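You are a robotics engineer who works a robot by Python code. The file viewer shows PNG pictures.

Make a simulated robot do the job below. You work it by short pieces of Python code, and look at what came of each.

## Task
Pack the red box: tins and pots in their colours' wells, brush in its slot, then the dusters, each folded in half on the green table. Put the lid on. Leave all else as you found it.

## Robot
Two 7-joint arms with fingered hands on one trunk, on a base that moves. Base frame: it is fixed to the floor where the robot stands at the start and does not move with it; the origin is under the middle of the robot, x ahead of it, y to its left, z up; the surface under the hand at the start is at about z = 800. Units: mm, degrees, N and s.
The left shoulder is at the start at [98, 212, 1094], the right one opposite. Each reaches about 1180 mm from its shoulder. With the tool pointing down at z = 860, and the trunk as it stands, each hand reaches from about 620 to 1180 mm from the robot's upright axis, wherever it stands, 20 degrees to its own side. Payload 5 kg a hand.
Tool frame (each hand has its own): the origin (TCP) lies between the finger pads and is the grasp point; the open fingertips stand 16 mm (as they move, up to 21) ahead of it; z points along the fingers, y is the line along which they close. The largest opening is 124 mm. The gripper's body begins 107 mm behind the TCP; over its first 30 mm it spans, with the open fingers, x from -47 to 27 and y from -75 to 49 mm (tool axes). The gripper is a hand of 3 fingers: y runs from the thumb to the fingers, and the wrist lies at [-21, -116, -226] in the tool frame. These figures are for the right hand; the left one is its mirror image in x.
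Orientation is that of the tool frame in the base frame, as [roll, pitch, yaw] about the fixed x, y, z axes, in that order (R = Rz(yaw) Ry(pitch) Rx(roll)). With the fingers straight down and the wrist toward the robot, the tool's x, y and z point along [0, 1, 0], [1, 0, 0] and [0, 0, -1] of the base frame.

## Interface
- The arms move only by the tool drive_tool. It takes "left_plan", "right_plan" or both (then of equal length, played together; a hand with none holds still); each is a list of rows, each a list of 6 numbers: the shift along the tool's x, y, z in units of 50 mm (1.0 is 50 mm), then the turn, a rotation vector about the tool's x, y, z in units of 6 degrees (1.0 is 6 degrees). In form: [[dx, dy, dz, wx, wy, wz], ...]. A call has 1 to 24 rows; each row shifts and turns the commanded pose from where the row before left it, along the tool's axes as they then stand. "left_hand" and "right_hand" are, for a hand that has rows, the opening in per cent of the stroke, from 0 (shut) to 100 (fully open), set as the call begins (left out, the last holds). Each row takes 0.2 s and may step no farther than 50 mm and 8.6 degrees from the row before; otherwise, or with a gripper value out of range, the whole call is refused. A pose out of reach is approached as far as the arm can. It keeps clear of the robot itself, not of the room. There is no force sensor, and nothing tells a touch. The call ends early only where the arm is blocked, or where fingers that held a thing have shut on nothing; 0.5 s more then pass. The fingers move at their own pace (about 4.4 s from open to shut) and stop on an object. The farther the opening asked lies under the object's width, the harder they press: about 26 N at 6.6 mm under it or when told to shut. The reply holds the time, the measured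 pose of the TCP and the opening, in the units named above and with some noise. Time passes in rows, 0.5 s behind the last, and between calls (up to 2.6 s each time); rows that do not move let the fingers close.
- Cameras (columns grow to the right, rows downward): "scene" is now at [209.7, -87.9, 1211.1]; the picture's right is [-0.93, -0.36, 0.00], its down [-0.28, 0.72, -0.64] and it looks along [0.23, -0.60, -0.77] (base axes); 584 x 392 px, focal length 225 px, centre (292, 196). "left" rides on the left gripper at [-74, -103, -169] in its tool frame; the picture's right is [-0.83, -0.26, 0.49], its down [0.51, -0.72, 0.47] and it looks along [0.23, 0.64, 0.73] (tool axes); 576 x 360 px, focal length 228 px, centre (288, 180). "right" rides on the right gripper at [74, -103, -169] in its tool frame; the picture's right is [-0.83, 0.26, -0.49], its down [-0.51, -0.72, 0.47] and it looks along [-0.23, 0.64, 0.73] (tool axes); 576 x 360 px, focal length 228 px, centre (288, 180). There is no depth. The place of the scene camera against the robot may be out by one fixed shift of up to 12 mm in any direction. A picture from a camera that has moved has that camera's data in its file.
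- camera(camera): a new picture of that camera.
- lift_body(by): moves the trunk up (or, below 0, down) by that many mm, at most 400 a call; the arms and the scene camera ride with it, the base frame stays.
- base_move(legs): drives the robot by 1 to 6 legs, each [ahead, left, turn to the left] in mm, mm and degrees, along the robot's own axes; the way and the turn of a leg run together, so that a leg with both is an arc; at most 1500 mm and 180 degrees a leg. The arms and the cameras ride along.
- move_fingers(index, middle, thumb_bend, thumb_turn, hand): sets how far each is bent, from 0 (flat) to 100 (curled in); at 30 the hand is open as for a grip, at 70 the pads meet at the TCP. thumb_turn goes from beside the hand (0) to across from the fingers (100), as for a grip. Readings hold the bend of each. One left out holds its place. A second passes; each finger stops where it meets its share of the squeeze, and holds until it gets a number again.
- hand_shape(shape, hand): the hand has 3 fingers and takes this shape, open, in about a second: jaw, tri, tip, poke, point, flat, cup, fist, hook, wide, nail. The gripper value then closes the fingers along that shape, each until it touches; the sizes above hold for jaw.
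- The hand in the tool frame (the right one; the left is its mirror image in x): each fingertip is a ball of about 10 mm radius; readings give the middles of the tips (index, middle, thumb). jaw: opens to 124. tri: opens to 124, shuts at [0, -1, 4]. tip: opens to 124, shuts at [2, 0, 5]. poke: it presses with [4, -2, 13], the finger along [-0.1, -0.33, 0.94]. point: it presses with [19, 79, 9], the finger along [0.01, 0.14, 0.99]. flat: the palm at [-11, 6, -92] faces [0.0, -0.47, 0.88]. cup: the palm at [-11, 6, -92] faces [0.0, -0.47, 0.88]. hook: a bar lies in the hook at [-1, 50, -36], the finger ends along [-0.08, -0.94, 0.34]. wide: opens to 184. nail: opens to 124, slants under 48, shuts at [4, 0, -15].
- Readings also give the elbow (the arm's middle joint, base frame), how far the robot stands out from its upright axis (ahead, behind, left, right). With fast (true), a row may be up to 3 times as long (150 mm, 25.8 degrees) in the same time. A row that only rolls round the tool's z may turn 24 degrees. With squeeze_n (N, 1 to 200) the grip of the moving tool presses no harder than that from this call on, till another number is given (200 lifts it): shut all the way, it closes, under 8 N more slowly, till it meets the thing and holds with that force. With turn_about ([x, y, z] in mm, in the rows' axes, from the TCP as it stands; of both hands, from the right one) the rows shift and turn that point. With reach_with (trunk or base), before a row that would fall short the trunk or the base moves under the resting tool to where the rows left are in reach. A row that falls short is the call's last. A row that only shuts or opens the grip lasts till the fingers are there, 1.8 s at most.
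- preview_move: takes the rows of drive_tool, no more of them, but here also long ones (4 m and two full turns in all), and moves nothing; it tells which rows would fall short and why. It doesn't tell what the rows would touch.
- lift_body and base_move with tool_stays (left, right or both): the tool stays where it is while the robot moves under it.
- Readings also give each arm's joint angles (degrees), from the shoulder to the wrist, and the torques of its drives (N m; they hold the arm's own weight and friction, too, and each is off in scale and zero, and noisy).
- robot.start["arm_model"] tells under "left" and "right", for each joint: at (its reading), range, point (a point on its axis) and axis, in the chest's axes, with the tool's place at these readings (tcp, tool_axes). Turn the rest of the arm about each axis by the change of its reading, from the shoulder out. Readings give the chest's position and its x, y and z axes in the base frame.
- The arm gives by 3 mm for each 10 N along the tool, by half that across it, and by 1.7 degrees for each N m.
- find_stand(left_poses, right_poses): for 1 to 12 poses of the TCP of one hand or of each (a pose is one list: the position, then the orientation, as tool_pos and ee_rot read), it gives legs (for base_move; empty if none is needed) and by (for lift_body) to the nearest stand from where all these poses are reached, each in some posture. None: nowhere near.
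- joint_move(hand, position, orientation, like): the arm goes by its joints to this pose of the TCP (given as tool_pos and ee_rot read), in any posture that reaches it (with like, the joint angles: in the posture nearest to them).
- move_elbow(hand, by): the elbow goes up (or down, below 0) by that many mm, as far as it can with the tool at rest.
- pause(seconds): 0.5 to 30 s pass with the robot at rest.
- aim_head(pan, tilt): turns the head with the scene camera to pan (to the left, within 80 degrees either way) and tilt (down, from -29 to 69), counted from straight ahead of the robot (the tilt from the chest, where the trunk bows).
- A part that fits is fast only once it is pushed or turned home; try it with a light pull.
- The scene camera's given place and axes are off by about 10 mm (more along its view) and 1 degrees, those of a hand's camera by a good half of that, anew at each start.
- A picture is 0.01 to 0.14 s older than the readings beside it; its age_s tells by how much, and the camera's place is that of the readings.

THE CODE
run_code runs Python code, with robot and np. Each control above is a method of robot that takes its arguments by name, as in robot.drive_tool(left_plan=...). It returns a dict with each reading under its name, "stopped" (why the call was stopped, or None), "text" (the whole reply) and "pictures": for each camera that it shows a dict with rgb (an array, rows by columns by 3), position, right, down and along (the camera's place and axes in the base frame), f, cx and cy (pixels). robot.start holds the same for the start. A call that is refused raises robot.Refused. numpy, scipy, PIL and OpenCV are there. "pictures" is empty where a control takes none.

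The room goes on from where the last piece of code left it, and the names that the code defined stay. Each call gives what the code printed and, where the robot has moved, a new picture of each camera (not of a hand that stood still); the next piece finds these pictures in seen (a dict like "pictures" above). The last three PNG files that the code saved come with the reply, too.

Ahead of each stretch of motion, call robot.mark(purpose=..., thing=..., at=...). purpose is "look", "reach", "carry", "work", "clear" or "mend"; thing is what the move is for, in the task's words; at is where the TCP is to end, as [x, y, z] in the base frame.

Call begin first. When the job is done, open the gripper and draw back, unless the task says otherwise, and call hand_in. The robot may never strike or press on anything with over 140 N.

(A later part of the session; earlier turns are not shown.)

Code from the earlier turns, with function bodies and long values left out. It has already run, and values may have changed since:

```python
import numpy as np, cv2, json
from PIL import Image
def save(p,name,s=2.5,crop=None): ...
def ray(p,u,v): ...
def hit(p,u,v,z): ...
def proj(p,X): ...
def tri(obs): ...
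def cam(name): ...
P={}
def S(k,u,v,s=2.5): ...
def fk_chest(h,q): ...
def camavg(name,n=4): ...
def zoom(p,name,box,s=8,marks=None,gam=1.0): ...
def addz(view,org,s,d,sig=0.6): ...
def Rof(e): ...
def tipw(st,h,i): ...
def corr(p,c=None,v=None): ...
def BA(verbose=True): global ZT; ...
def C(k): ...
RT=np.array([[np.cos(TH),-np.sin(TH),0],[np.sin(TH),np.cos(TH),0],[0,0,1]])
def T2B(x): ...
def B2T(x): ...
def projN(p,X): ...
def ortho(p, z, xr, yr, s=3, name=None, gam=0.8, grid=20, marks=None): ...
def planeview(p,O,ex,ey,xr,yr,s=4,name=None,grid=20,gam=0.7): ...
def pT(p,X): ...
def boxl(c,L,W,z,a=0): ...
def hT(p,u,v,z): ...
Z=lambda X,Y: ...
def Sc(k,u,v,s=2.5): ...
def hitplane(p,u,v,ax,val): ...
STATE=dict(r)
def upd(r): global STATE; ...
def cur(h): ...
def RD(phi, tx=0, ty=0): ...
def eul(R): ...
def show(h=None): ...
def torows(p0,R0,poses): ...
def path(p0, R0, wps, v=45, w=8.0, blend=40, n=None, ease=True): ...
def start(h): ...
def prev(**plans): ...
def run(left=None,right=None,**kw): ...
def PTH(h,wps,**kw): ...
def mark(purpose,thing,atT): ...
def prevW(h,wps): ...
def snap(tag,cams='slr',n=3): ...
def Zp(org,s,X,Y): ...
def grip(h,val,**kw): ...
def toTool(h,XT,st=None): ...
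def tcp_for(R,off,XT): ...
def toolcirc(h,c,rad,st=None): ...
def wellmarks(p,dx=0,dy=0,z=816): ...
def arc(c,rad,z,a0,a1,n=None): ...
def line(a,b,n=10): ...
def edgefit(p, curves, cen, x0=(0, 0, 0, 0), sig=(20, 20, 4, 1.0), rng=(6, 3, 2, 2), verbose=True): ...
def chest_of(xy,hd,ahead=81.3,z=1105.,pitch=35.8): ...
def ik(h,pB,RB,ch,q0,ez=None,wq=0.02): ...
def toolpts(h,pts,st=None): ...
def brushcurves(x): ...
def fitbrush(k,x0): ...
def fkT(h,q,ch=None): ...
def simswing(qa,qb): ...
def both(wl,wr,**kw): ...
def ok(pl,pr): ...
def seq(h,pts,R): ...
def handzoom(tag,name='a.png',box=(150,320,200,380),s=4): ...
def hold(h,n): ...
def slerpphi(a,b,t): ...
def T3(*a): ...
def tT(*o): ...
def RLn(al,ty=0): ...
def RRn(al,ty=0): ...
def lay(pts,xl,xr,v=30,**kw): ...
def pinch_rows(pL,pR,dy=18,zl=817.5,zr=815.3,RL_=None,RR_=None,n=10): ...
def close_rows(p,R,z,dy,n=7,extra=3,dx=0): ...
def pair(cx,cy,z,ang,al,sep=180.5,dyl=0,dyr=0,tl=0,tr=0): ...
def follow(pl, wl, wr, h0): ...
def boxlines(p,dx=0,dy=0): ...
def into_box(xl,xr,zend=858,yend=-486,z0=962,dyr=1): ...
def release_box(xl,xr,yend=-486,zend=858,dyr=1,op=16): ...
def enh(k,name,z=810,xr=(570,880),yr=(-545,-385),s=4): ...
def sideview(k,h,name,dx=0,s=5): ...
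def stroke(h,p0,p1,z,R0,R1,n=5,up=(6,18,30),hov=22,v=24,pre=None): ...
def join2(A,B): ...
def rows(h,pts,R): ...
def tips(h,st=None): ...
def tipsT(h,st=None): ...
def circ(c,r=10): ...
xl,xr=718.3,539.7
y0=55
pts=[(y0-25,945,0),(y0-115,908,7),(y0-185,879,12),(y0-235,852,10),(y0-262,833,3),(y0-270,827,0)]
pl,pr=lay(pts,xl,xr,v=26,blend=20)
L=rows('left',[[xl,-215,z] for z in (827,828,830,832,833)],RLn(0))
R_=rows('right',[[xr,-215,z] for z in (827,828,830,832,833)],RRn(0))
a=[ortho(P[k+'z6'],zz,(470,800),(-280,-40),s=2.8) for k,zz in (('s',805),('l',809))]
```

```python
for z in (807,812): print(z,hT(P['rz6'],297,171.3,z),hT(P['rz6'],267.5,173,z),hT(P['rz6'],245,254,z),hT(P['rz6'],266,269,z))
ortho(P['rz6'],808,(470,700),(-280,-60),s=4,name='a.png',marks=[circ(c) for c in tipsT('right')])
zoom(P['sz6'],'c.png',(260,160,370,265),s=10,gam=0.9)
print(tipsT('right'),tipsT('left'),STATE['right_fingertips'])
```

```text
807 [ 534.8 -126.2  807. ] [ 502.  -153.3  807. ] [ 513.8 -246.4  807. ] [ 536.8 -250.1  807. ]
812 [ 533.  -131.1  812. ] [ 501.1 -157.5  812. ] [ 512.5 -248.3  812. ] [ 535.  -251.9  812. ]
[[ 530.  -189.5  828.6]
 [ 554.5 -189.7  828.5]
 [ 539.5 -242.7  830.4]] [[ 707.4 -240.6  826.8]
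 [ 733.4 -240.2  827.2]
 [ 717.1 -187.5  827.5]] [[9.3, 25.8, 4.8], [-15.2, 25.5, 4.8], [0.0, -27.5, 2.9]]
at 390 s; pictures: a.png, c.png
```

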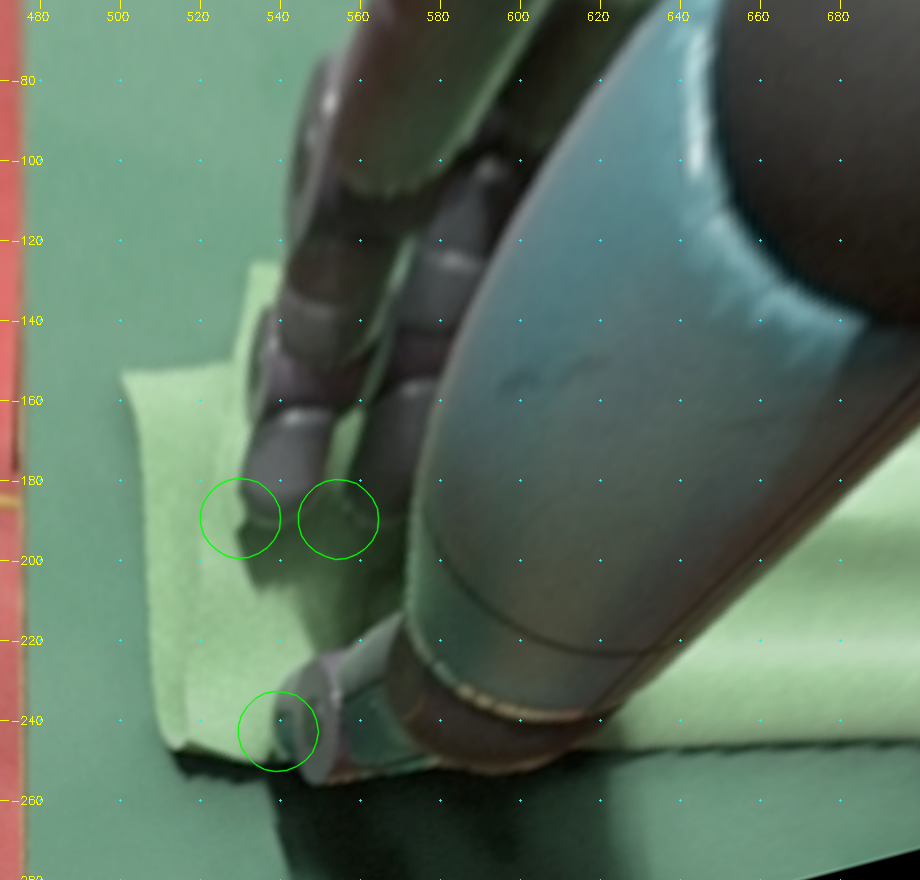

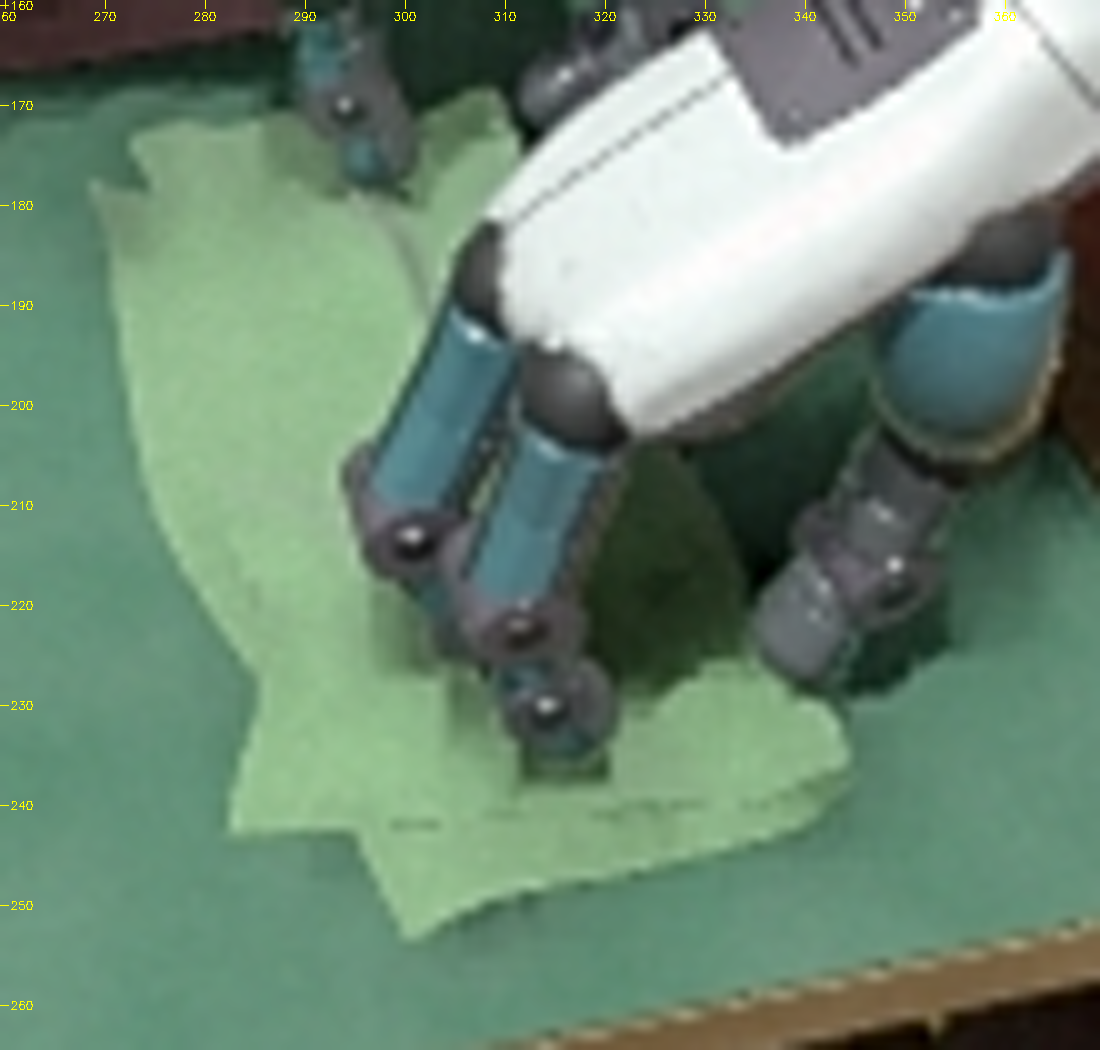

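```python
Rs=RD(90,tx=13); off=np.array([9.3,25.8,4.8])
p0=tcp_for(Rs,off,[541,-134,812]); p1=tcp_for(Rs,off,[514,-139,812]); print(p0,p1)
mark('work','green duster',p1)
ap,mid,end=stroke('right',p0,p1,p0[2],Rs,Rs,n=5,up=(6,16,24),hov=18,v=18,pre=[([540,-208,846],RD(90,tx=3))])
pr=ap+mid+end
pl=rows('left',[[xl,-215,z] for z in (838,843,846)],RLn(0)); pl+= [pl[-1]]*(len(pr)-len(pl))
print(len(pr),ok(pl,pr))
r=run(left=pl,right=pr); show()
snap('z7')
a=[ortho(P[k+'z7'],zz,(470,800),(-280,-40),s=2.8) for k,zz in (('s',805),('l',809))]
Image.fromarray(np.hstack(a)).save('a.png')
ortho(P['rz7'],808,(470,800),(-280,-60),s=3,name='c.png');
```

```text
[ 550.3 -158.1  822.5] [ 523.3 -163.1  822.5]
15 True
left T [ 717.7 -214.6  845.1] phi -89.8 z [-0.0, 0.002, -1.0] w 31.9 q [115.9, 36.8, -79.0, 99.5, 91.7, -60.2, -14.7] elbowT [ 604.7  320.8 1027.9]
right T [ 524.  -163.3  846.8] phi 89.9 z [0.002, -0.225, -0.974] w 32.8 q [116.0, 40.9, -78.5, 122.5, 96.4, -76.4, -25.3] elbowT [ 328.6 -607.6 1032.1]
t 393.2 stopped None chest [73.8, -35.7, 1103.2]
at 393 s; pictures: scene, right, left, a.png, c.png
```

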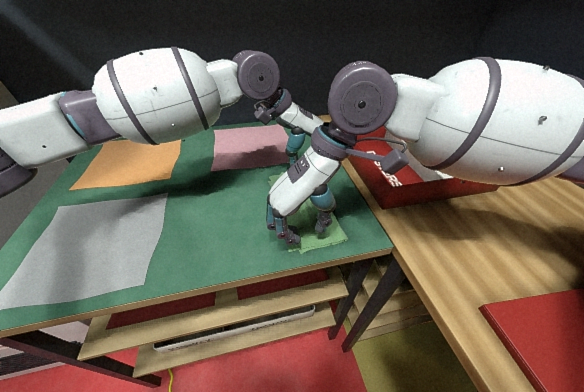

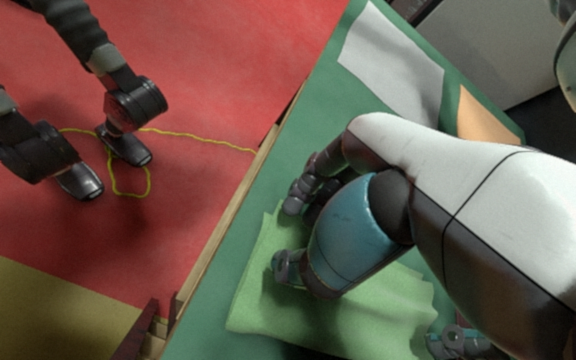

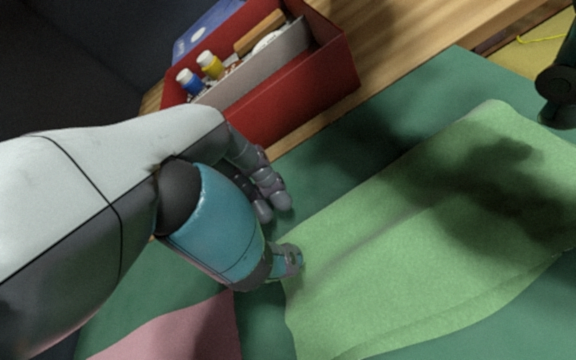

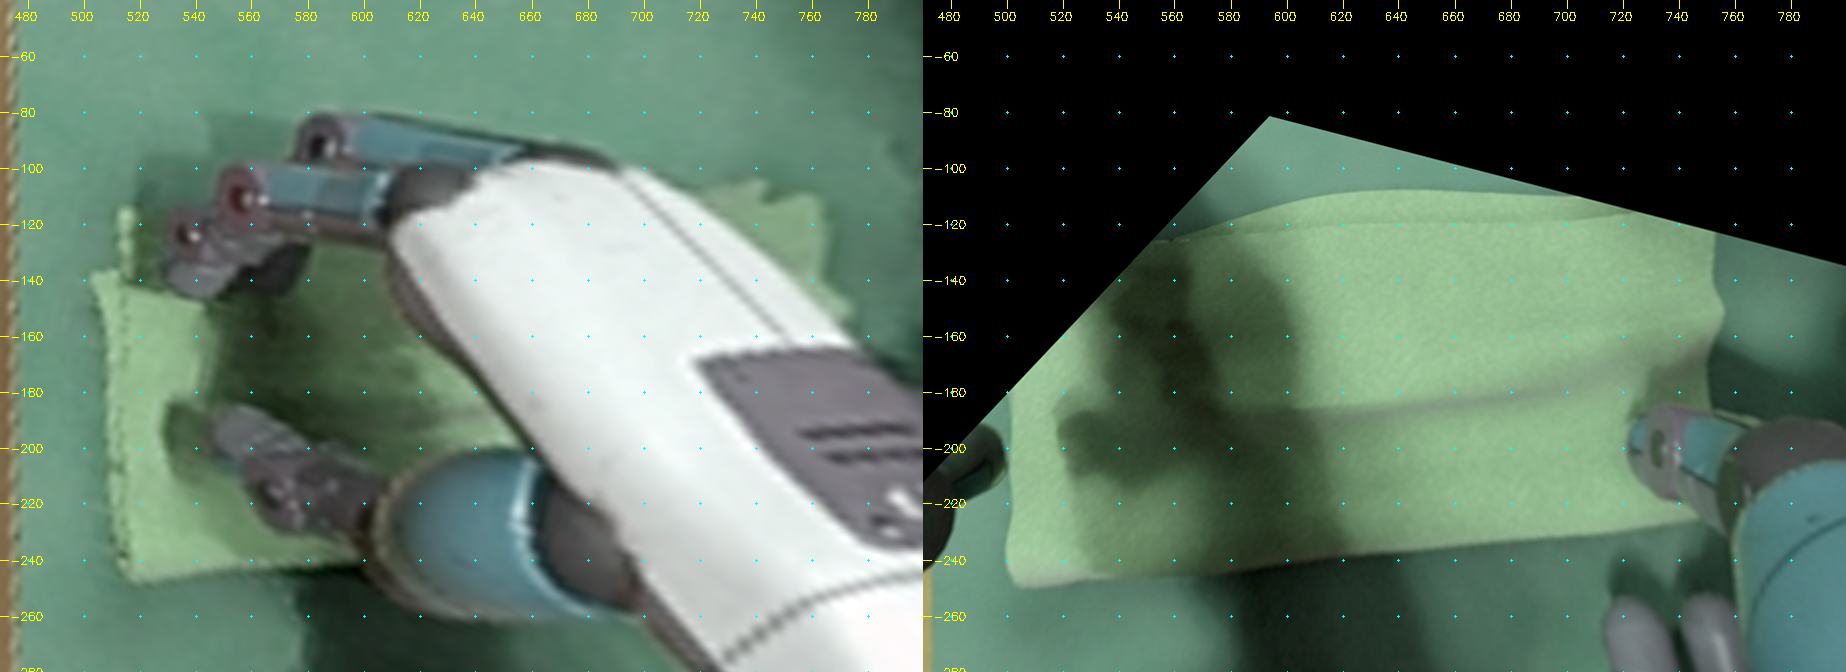

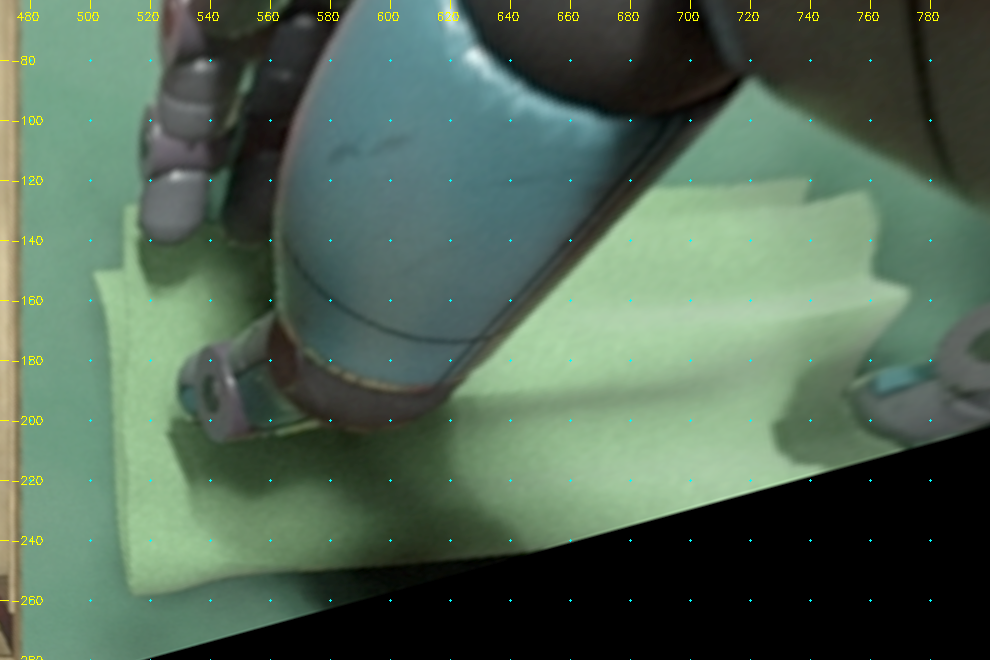

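```python
RLc=RD(-85,tx=-1.2); RRc=RD(95,tx=-2.4)
cL=np.array([715,-227.]); cR=np.array([538,-251.]); u=np.array([-np.sin(np.radians(5)),np.cos(np.radians(5))])
pL=cL+16*u; pR=cR+16*u
mark('reach','green duster',[*pL,816.5])
pl,pr=both([([*pL,838],RLc),([*pL,816.5],RLc)],[([pR[0]-3,pR[1]+15,846],RD(94,tx=1)),([*pR,835],RRc),([*pR,814.8],RRc)],v=14,blend=6)
pl=PTH('left',[([*pL,838],RLc),([*pL,816.5],RLc)],v=14,blend=6,n=len(pr))
print(len(pl),ok(pl,pr))
r=run(left=pl,right=pr,left_hand=28,right_hand=28); show()
snap('z8'); handzoom('z8','a.png')
```

```text
9 True
left T [ 712.4 -210.3  820.9] phi -85.0 z [0.003, -0.017, -1.0] w 34.5 q [114.6, 38.5, -80.7, 102.2, 86.7, -56.3, -8.1] elbowT [ 598.5  334.2 1018. ]
right T [ 536.3 -235.5  819.3] phi 95.3 z [-0.003, 0.036, -0.999] w 35.1 q [106.3, 51.4, -72.4, 116.0, 109.9, -71.4, -51.6] elbowT [ 243.3 -652.8  992. ]
t 395.4 stopped None chest [72.6, -35.2, 1102.4]
at 395 s; pictures: scene, right, left, a.png
```

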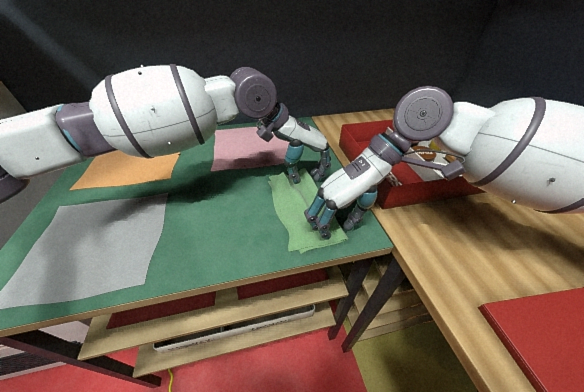

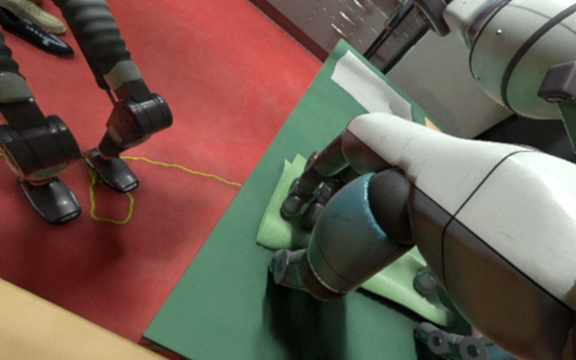

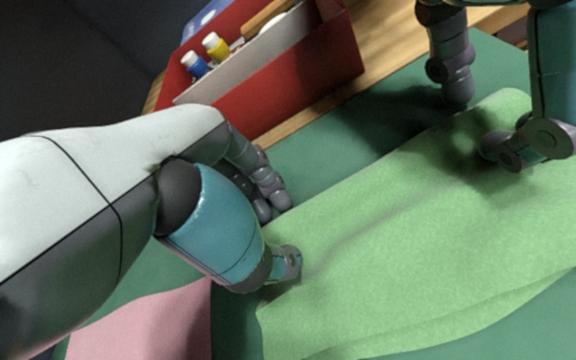

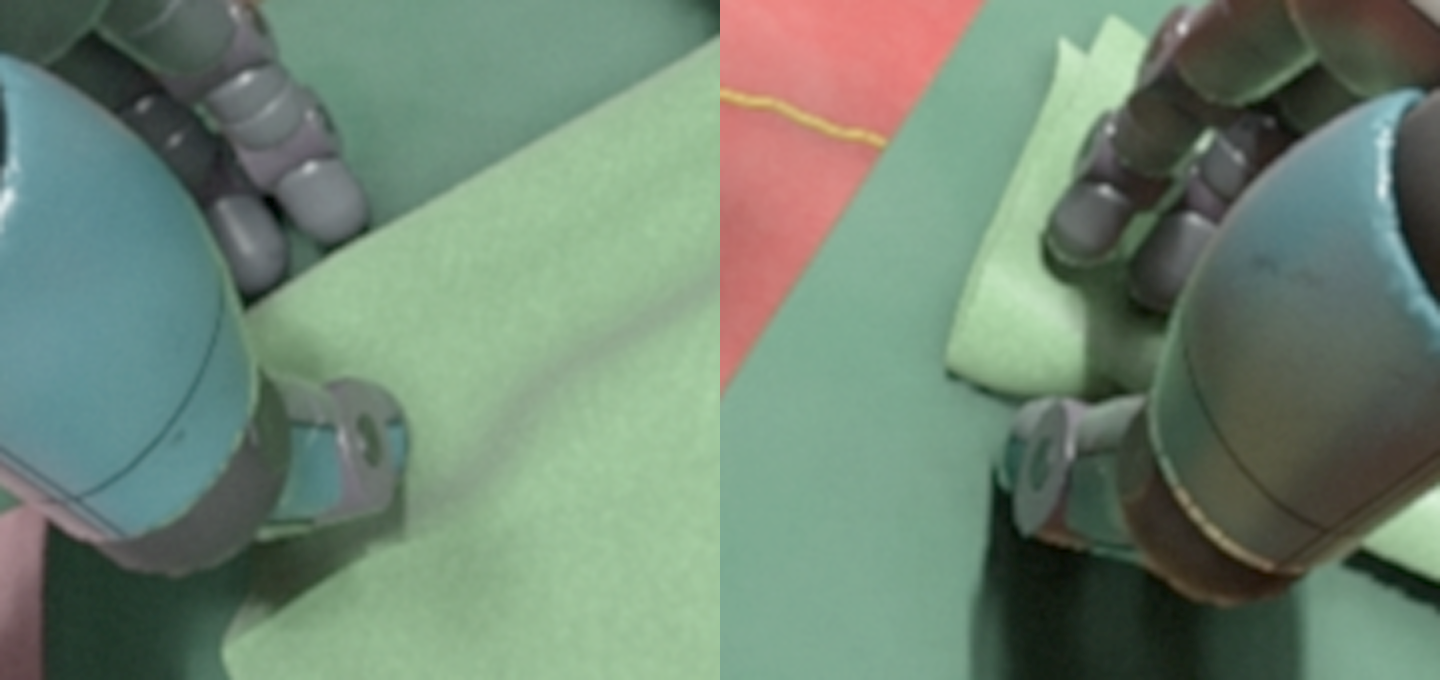

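```python
mark('reach','green duster',[*(pL-8*u),850])
L=close_rows(pL,RLc,816.5,-8*u[1],n=6,extra=3,dx=-8*u[0]); R_=close_rows(pR,RRc,814.8,-9*u[1],n=6,extra=3,dx=-9*u[0])
eL=pL-8*u; eR=pR-9*u
L+=rows('left',[[*eL,z] for z in (821,828,838,850)],RLc); R_+=rows('right',[[*eR,z] for z in (819,827,838,850)],RRc)
r=run(left=L,right=R_,left_hand=0,right_hand=0,squeeze_n=20); show()
snap('z9'); handzoom('z9','c.png')
a=[ortho(P[k+'z9'],zz,(470,800),(-280,-40),s=2.8) for k,zz in (('s',805),('l',809))]
Image.fromarray(np.hstack(a)).save('a.png')
```

```text
left T [ 713.3 -218.7  849.7] phi -85.0 z [0.002, -0.021, -1.0] w 0.0 q [116.0, 37.6, -79.1, 101.9, 87.8, -58.2, -7.3] elbowT [ 602.9  326.8 1029.1]
right T [ 537.7 -244.1  851. ] phi 95.2 z [-0.002, 0.044, -0.999] w 0.0 q [108.4, 52.2, -71.0, 116.0, 112.6, -73.2, -51.4] elbowT [ 240.9 -656.2 1005.9]
t 398.4 stopped None chest [73.6, -35.6, 1102.9]
at 398 s; pictures: scene, right, left, c.png, a.png
```

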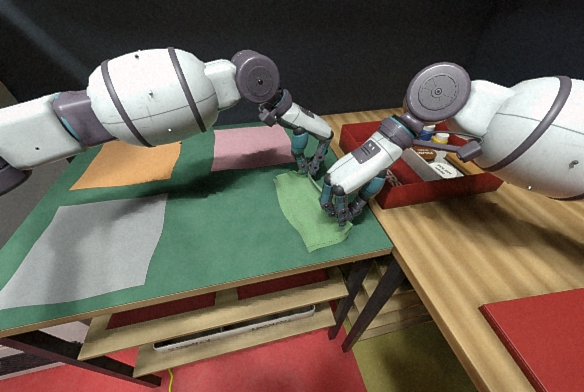

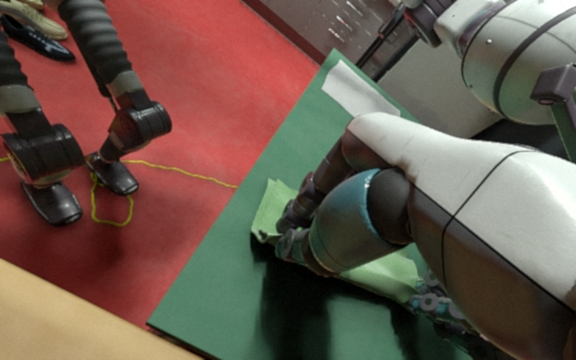

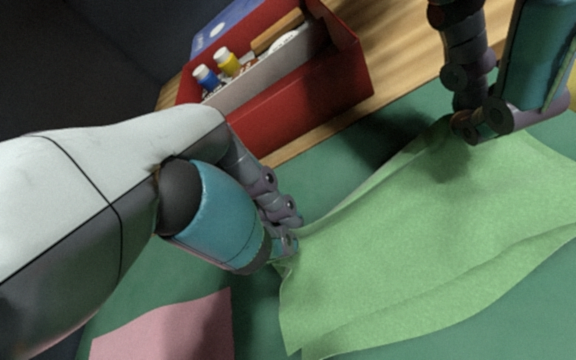

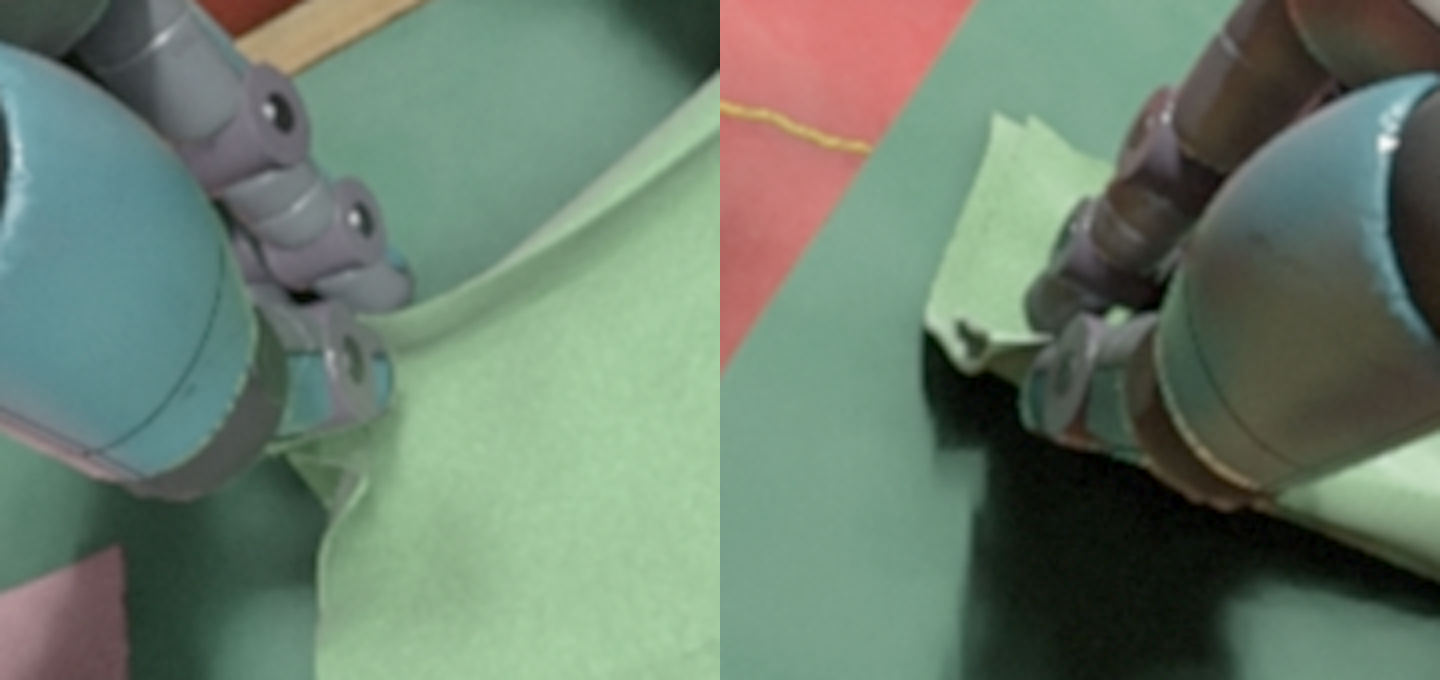

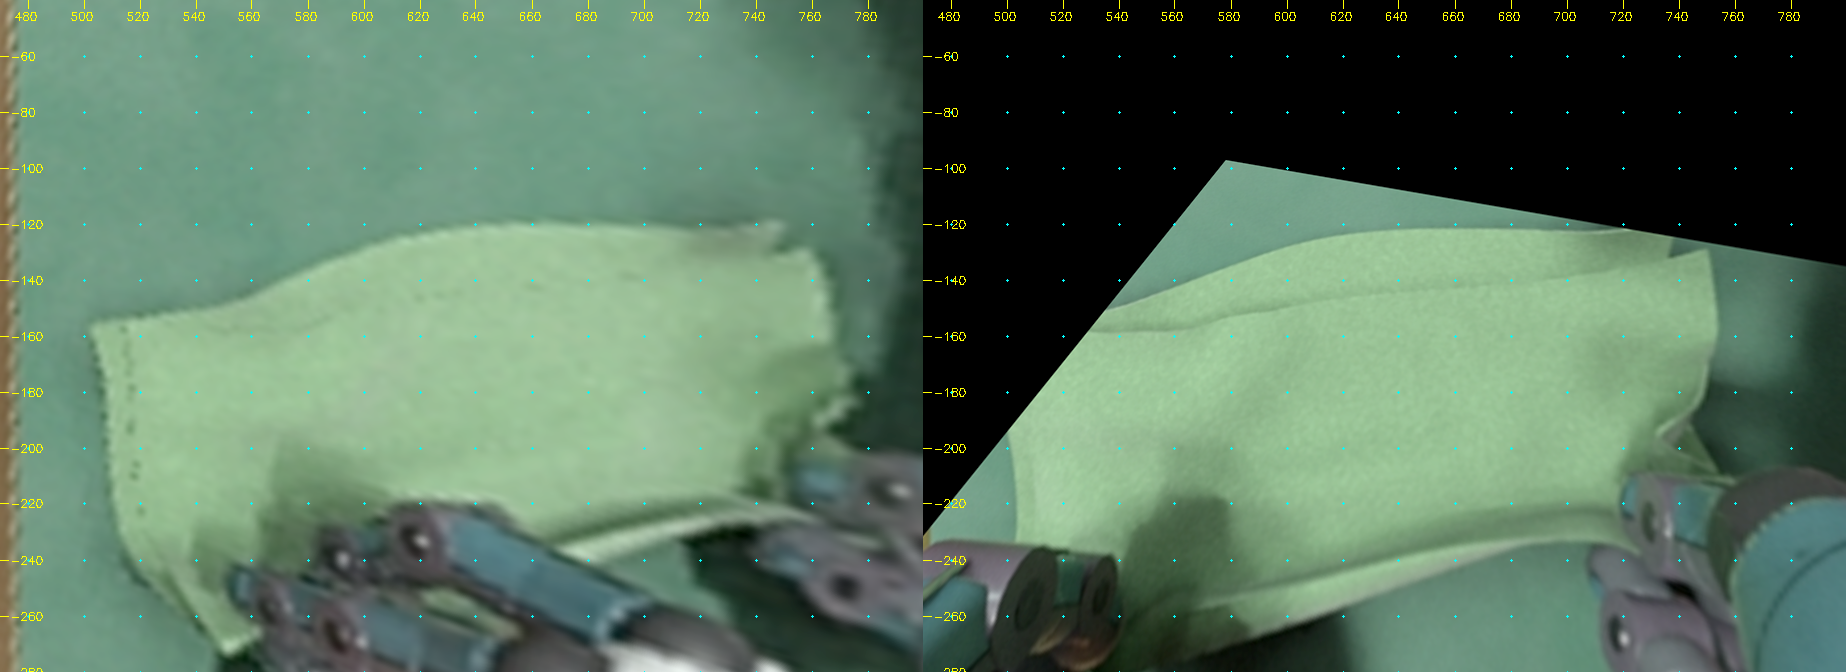

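```python
print(STATE['left_fingertips'],STATE['right_fingertips'],STATE['left_bend'],STATE['right_bend'])
def boxpath(pre_l,pre_r,xl=805,xr=629,dz=0,ye=-473,ze=845,al=10,dyr=-8,v=24):
    pts=[(-365,922,6),(-415,891+dz*.3,al),(-450,863+dz*.7,al),(ye,ze+dz,al)]
    wl=pre_l+[([xl,y,z],RLn(a)) for y,z,a in pts]; wr=pre_r+[([xr,y+dyr,z],RRn(a)) for y,z,a in pts]
    pl=PTH('left',wl,v=v,blend=20)
    pr=follow(pl,wl,wr,(B2T(start('left')[0]),B2T(start('right')[0])))
    return pl,pr
pl,pr=boxpath([([735,-232,905],RD(-86.5)),([802,-295,940],RLn(0))],[([559.5,-253,905],RD(93.5)),([626,-304,940],RRn(0))])
print(len(pl),ok(pl,pr),[round(float(np.linalg.norm(a[0]-b[0])),1) for a,b in zip(pl,pr)])
print([B2T(a[0]).round().tolist() for a in pl])
```

```text
[[-12.2, 1.3, 4.3], [14.9, 0.0, 4.0], [-0.2, -14.0, 4.4]] [[6.6, 3.4, 4.1], [-15.8, 2.4, 5.3], [-0.4, -13.1, 5.1]] [71.0, 72.0, 69.0, 100.0] [70.0, 71.0, 70.0, 100.0]
17 True [178.3, 177.7, 177.0, 176.6, 176.4, 176.3, 176.2, 176.2, 176.2, 176.2, 176.2, 176.2, 176.2, 176.2, 176.2, 176.2, 176.2]
[[718.0, -221.0, 860.0], [725.0, -226.0, 877.0], [733.0, -231.0, 898.0], [747.0, -243.0, 911.0], [763.0, -258.0, 919.0], [778.0, -273.0, 928.0], [794.0, -288.0, 936.0], [803.0, -308.0, 937.0], [804.0, -330.0, 931.0], [804.0, -352.0, 925.0], [805.0, -374.0, 916.0], [805.0, -393.0, 904.0], [805.0, -413.0, 892.0], [805.0, -431.0, 878.0], [805.0, -449.0, 864.0], [805.0, -465.0, 851.0], [805.0, -473.0, 845.0]]
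at 398 s; pictures: scene
```

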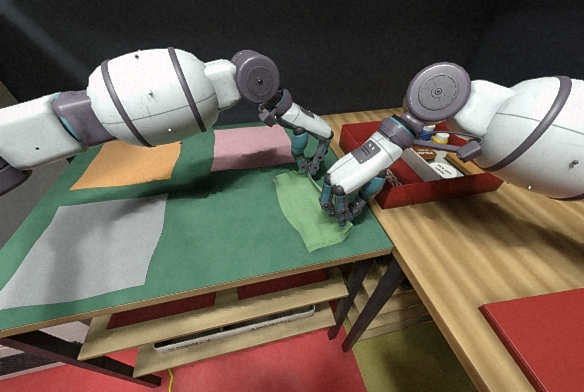

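```python
pl,pr=boxpath([([718,-226,915],RD(-86)),([748,-248,946],RD(-87.5)),([803,-303,944],RLn(0))],[([542,-247,915],RD(94)),([572,-261,946],RD(92.5)),([627,-304,944],RRn(0))],ye=-478,dyr=-1)
print(len(pl),ok(pl,pr),[round(float(np.linalg.norm(a[0]-b[0])),1) for a,b in zip(pl,pr)])
mark('carry','green duster',[805,-478,845])
r=run(left=pl,right=pr); show()
snap('y1')
zoom(P['sy1'],'a.png',(330,90,520,220),s=7,gam=0.8)
Image.fromarray(np.hstack([cv2.resize(P[k+'y1']['rgb'],None,fx=1.6,fy=1.6,interpolation=cv2.INTER_CUBIC) for k in 'lr'])).save('c.png')
```

```text
18 True [178.4, 178.0, 177.5, 177.0, 176.6, 176.3, 176.2, 176.0, 176.0, 176.0, 176.0, 176.0, 176.0, 176.0, 176.0, 176.0, 176.0, 176.0]
left T [ 804.1 -477.3  844.3] phi -90.1 z [-0.002, 0.175, -0.985] w 0.0 q [122.9, -6.5, -82.3, 39.5, 95.5, -69.4, -31.1] elbowT [ 580.7  -33.4 1070.1]
right T [ 629.6 -479.3  844.6] phi 90.1 z [0.002, 0.172, -0.985] w 0.0 q [106.5, 55.9, -66.0, 83.7, 124.6, -87.4, -79.0] elbowT [ 210.9 -669.8 1006.2]
t 402.5 stopped None chest [73.9, -36.0, 1102.0]
at 402 s; pictures: scene, right, left, a.png, c.png
```

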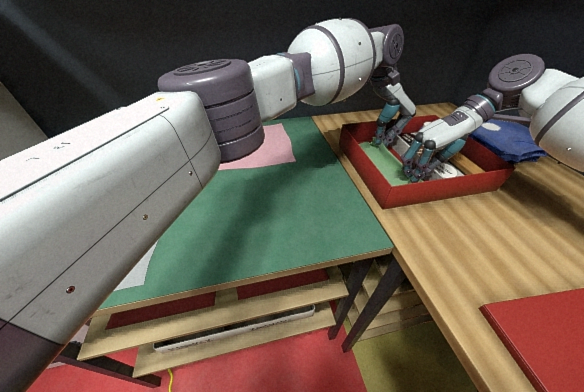

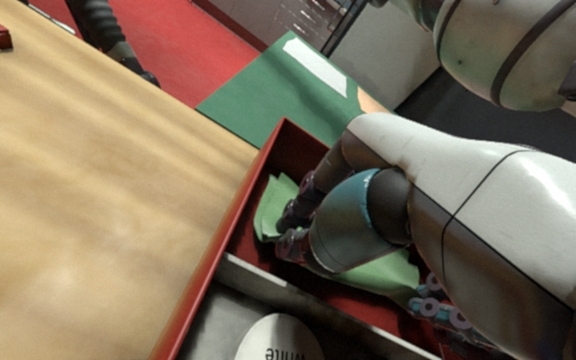

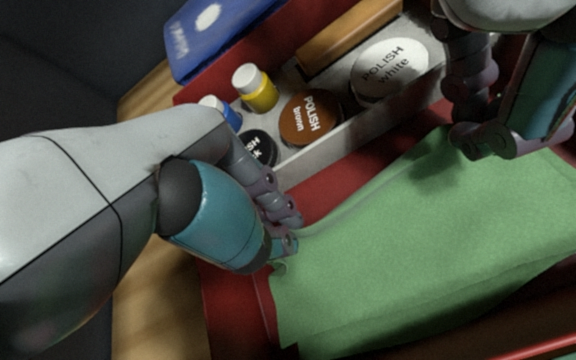

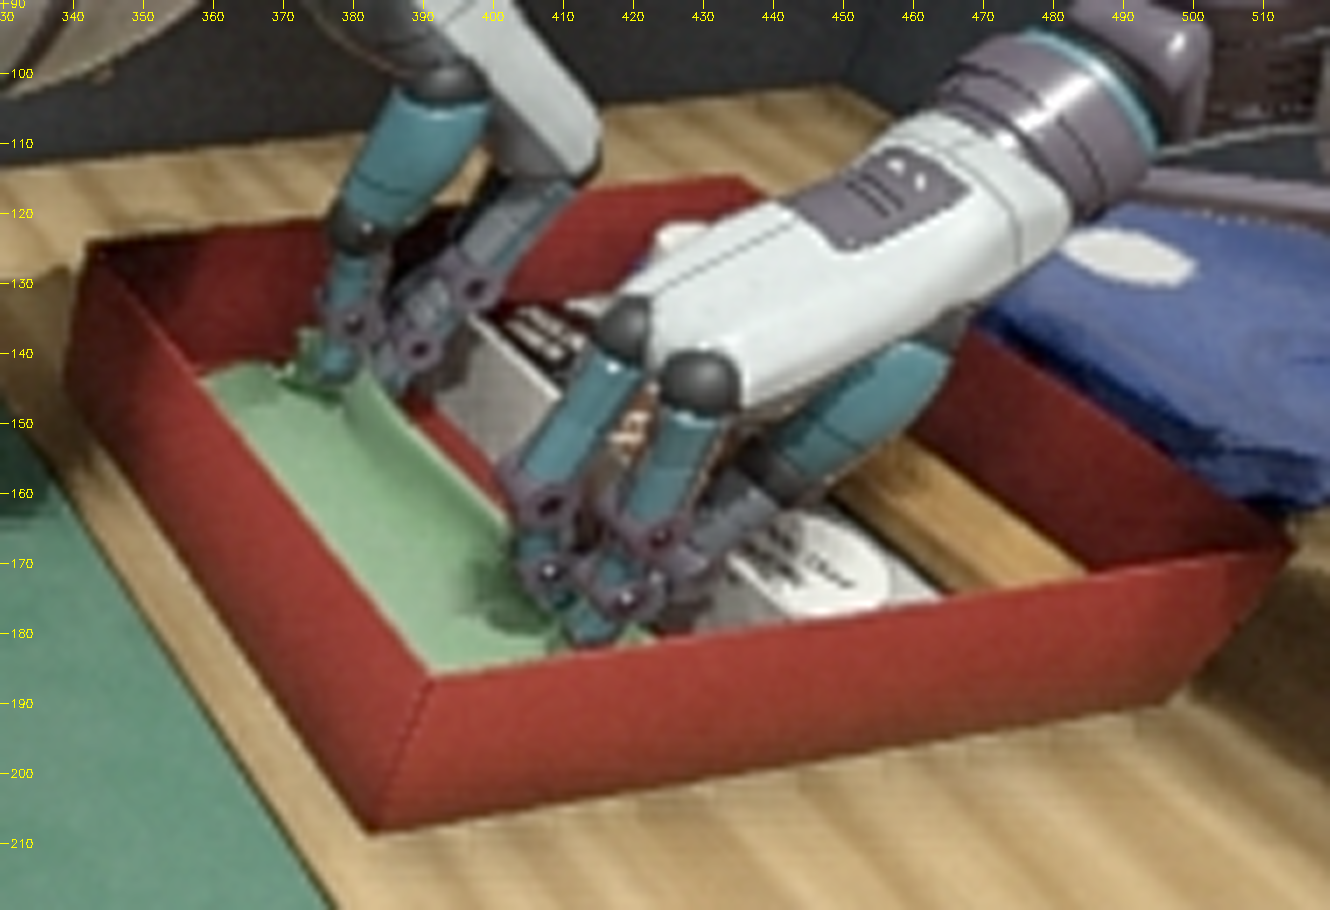

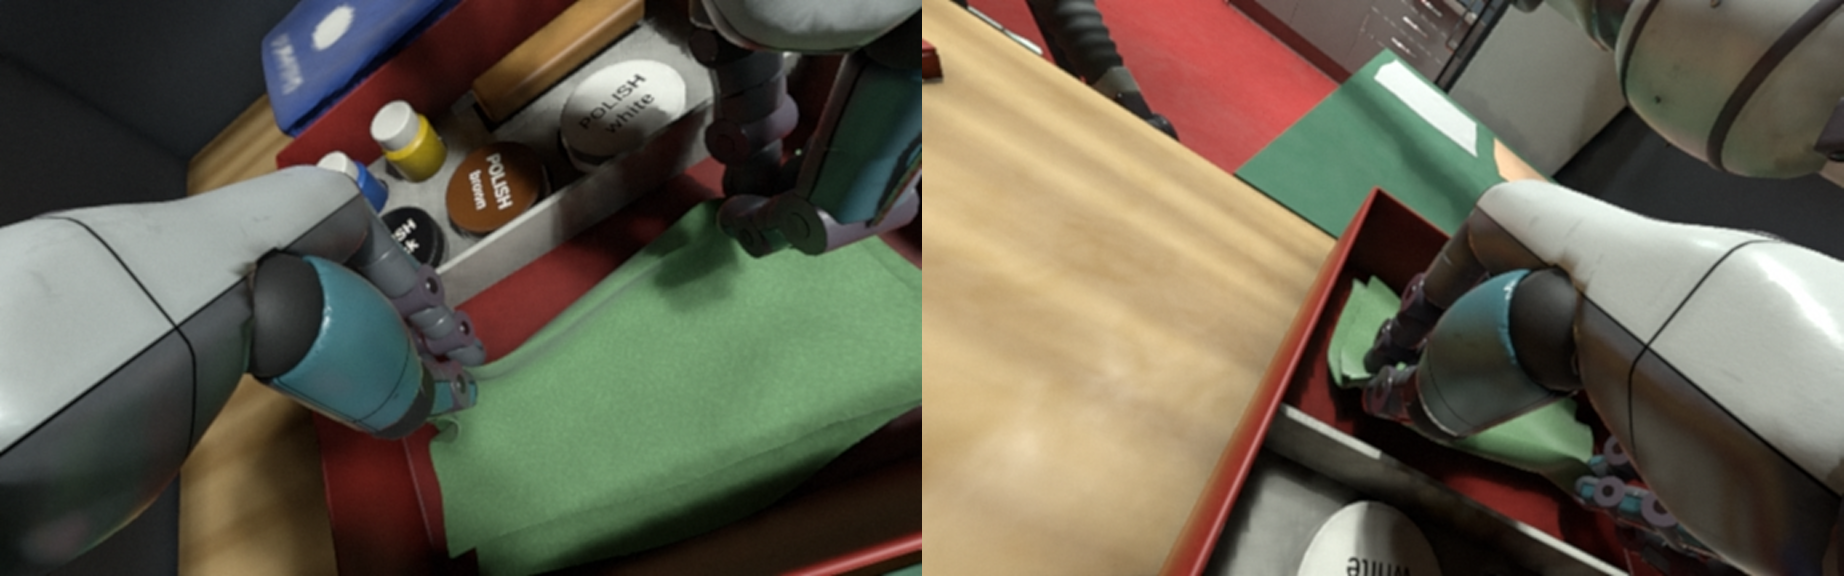

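```python
def relbox(xl,xr,ye,ze,al=10,dyr=-1,op=16):
    pts=[(ye+2,ze+.5),(ye+4,ze+1.5),(ye+6,ze+3),(ye+6,ze+5),(ye+6,ze+10),(ye+7,ze+22),(ye+10,ze+42),(ye+16,ze+66),(ye+20,ze+80)]
    L=[(T2B([xl,y,z]),RLn(al)) for y,z in pts]; R_=[(T2B([xr,y+dyr-(2 if i>0 else 1),z]),RRn(al)) for i,(y,z) in enumerate(pts)]
    return run(left=L,right=R_,left_hand=op,right_hand=op)
mark('clear','green duster',[805,-458,925])
r=relbox(805,629,-478,845); show()
snap('y2')
zoom(P['sy2'],'a.png',(330,90,520,220),s=7,gam=0.8)
a=[ortho(P[k+'y2'],813,(560,890),(-560,-340),s=2.8,gam=0.7) for k in 'lr']
Image.fromarray(np.hstack(a)).save('c.png')
```

```text
left T [ 803.7 -457.2  924.7] phi -90.0 z [0.0, 0.175, -0.985] w 22.3 q [129.1, -3.3, -84.2, 43.8, 100.8, -72.3, -28.7] elbowT [ 591.5   -8.8 1120.1]
right T [ 628.8 -461.5  925.6] phi 90.0 z [0.004, 0.17, -0.985] w 21.5 q [111.8, 55.4, -64.3, 85.8, 126.2, -90.3, -72.2] elbowT [ 221.1 -669.8 1032.9]
t 404.8 stopped None chest [73.4, -35.7, 1102.2]
at 405 s; pictures: scene, right, left, a.png, c.png
```

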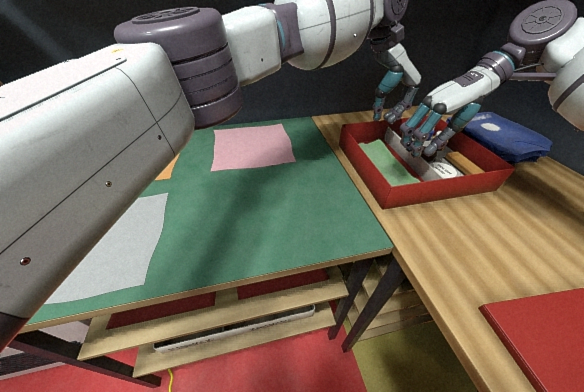

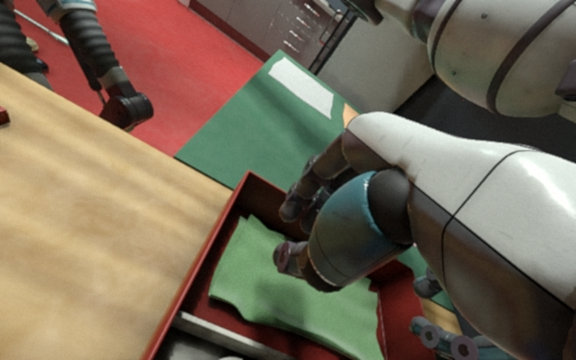

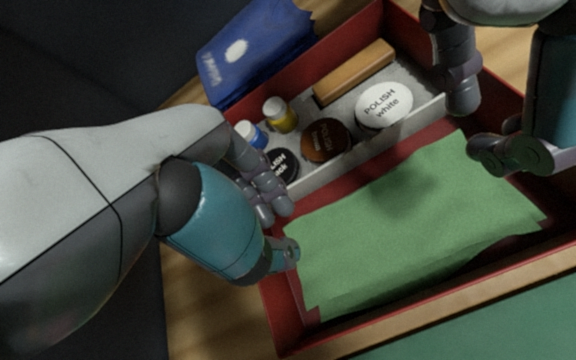

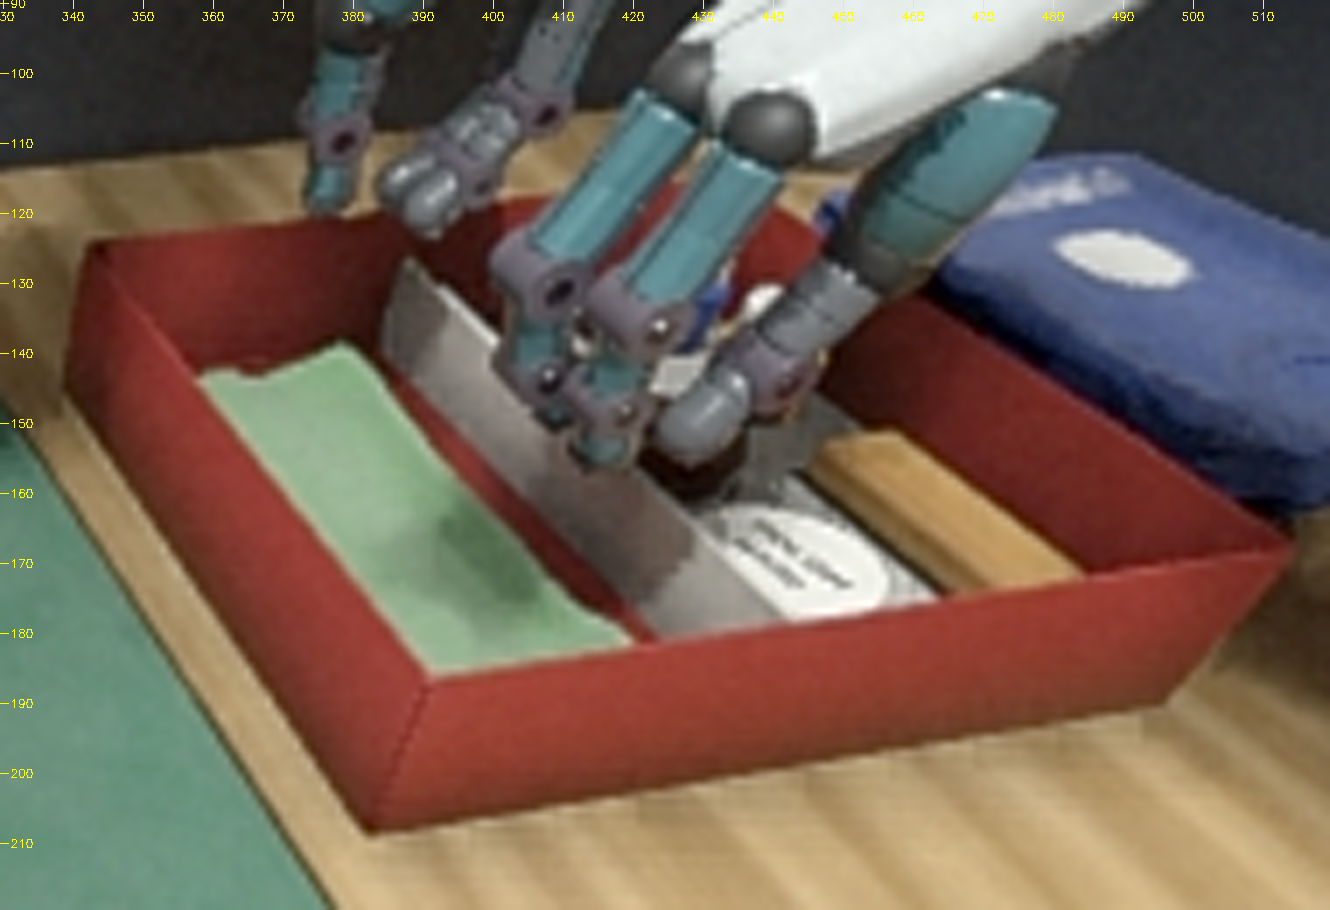

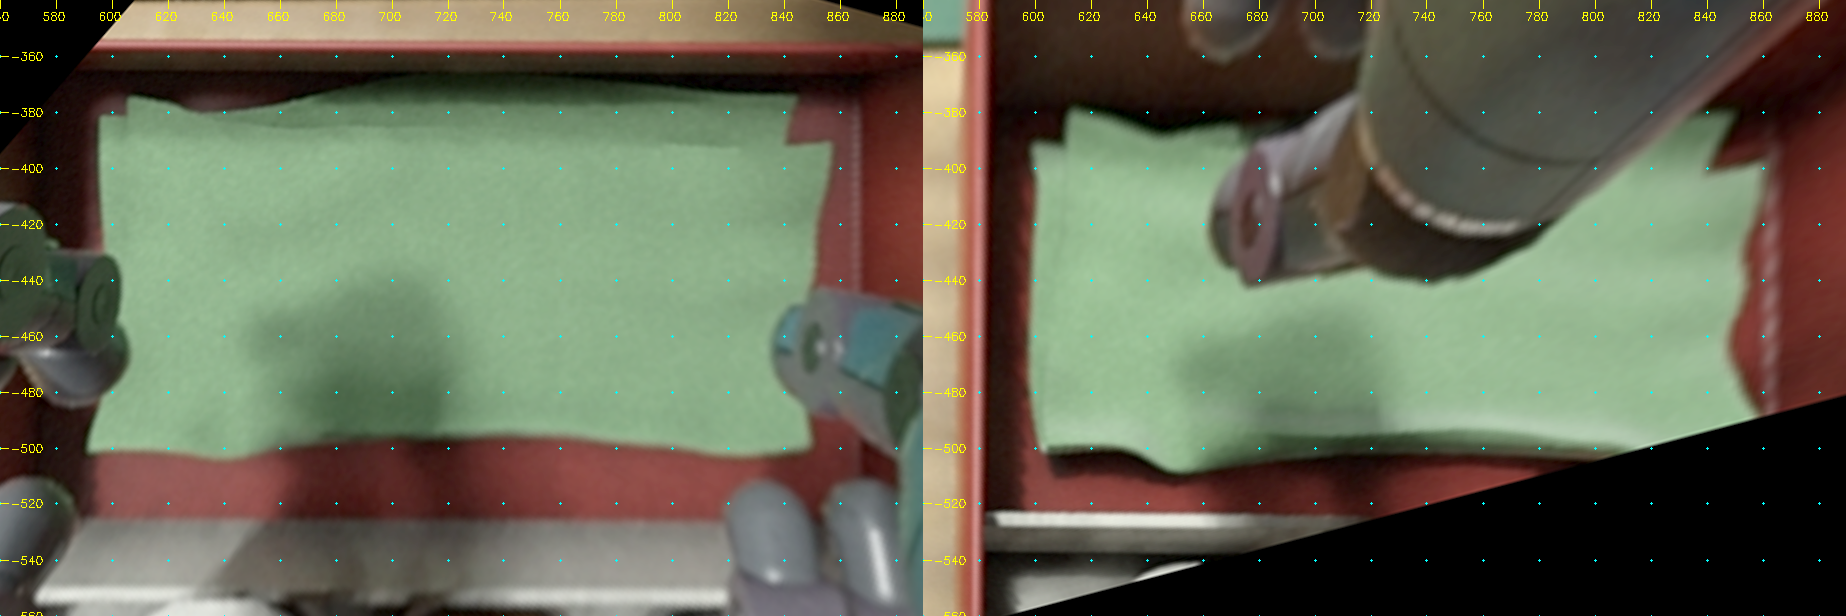

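```python
ortho(P['sy2'],803,(780,1130),(-250,90),s=3,name='a.png')
def outline(p,z,xr,yr,seed,thr=35,s=2):
    im=ortho(p,z,xr,yr,s=s,gam=1.0,grid=100000).astype(float)
    lab=cv2.cvtColor(im.astype(np.uint8),cv2.COLOR_RGB2LAB).astype(float)
    return im,lab
def maskT(p,z,xr,yr,fn,s=2):
    xs=xr[0]+(np.arange(int((xr[1]-xr[0])*s))+.5)/s; ys=yr[1]-(np.arange(int((yr[1]-yr[0])*s))+.5)/s
    X,Y=np.meshgrid(xs,ys); W=np.stack([X,Y,np.full_like(X,z)],-1)@RT.T
    uv=projN(p,W).astype(np.float32); im=cv2.remap(p['rgb'],uv[...,0],uv[...,1],cv2.INTER_CUBIC).astype(float)
    return fn(im),xs,ys
def edges(m,xs,ys,xq,yq):
    for x in xq:
        c=m[:,np.argmin(abs(xs-x))]; yy=ys[c]
        if len(yy): print('x',x,'y %.1f..%.1f mid %.1f len %.1f'%(yy.min(),yy.max(),(yy.min()+yy.max())/2,yy.max()-yy.min()))
    for y in yq:
        c=m[np.argmin(abs(ys-y))]; xx=xs[c]
        if len(xx): print('y',y,'x %.1f..%.1f len %.1f'%(xx.min(),xx.max(),xx.max()-xx.min()))
m,xs,ys=maskT(P['sy2'],803,(790,1090),(-240,80),lambda im:(im[...,0]/(im[...,1]+1))>0.95)
edges(m,xs,ys,[825,845,880,940,1000,1020,1050],[-190,-115,-78,-40,35])
```

```text
x 825 y -202.8..52.2 mid -75.2 len 255.0
x 845 y -202.8..51.2 mid -75.8 len 254.0
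x 880 y -204.2..47.2 mid -78.5 len 251.5
x 940 y -211.2..46.8 mid -82.2 len 258.0
x 1000 y -206.2..44.8 mid -80.8 len 251.0
x 1020 y -205.2..44.8 mid -80.2 len 250.0
x 1050 y -204.8..48.8 mid -78.0 len 253.5
y -190 x 815.2..1068.2 len 253.0
y -115 x 810.8..1065.8 len 255.0
y -78 x 810.2..1069.8 len 259.5
y -40 x 815.2..1069.8 len 254.5
y 35 x 820.8..1071.8 len 251.0
at 405 s; pictures: a.png
```

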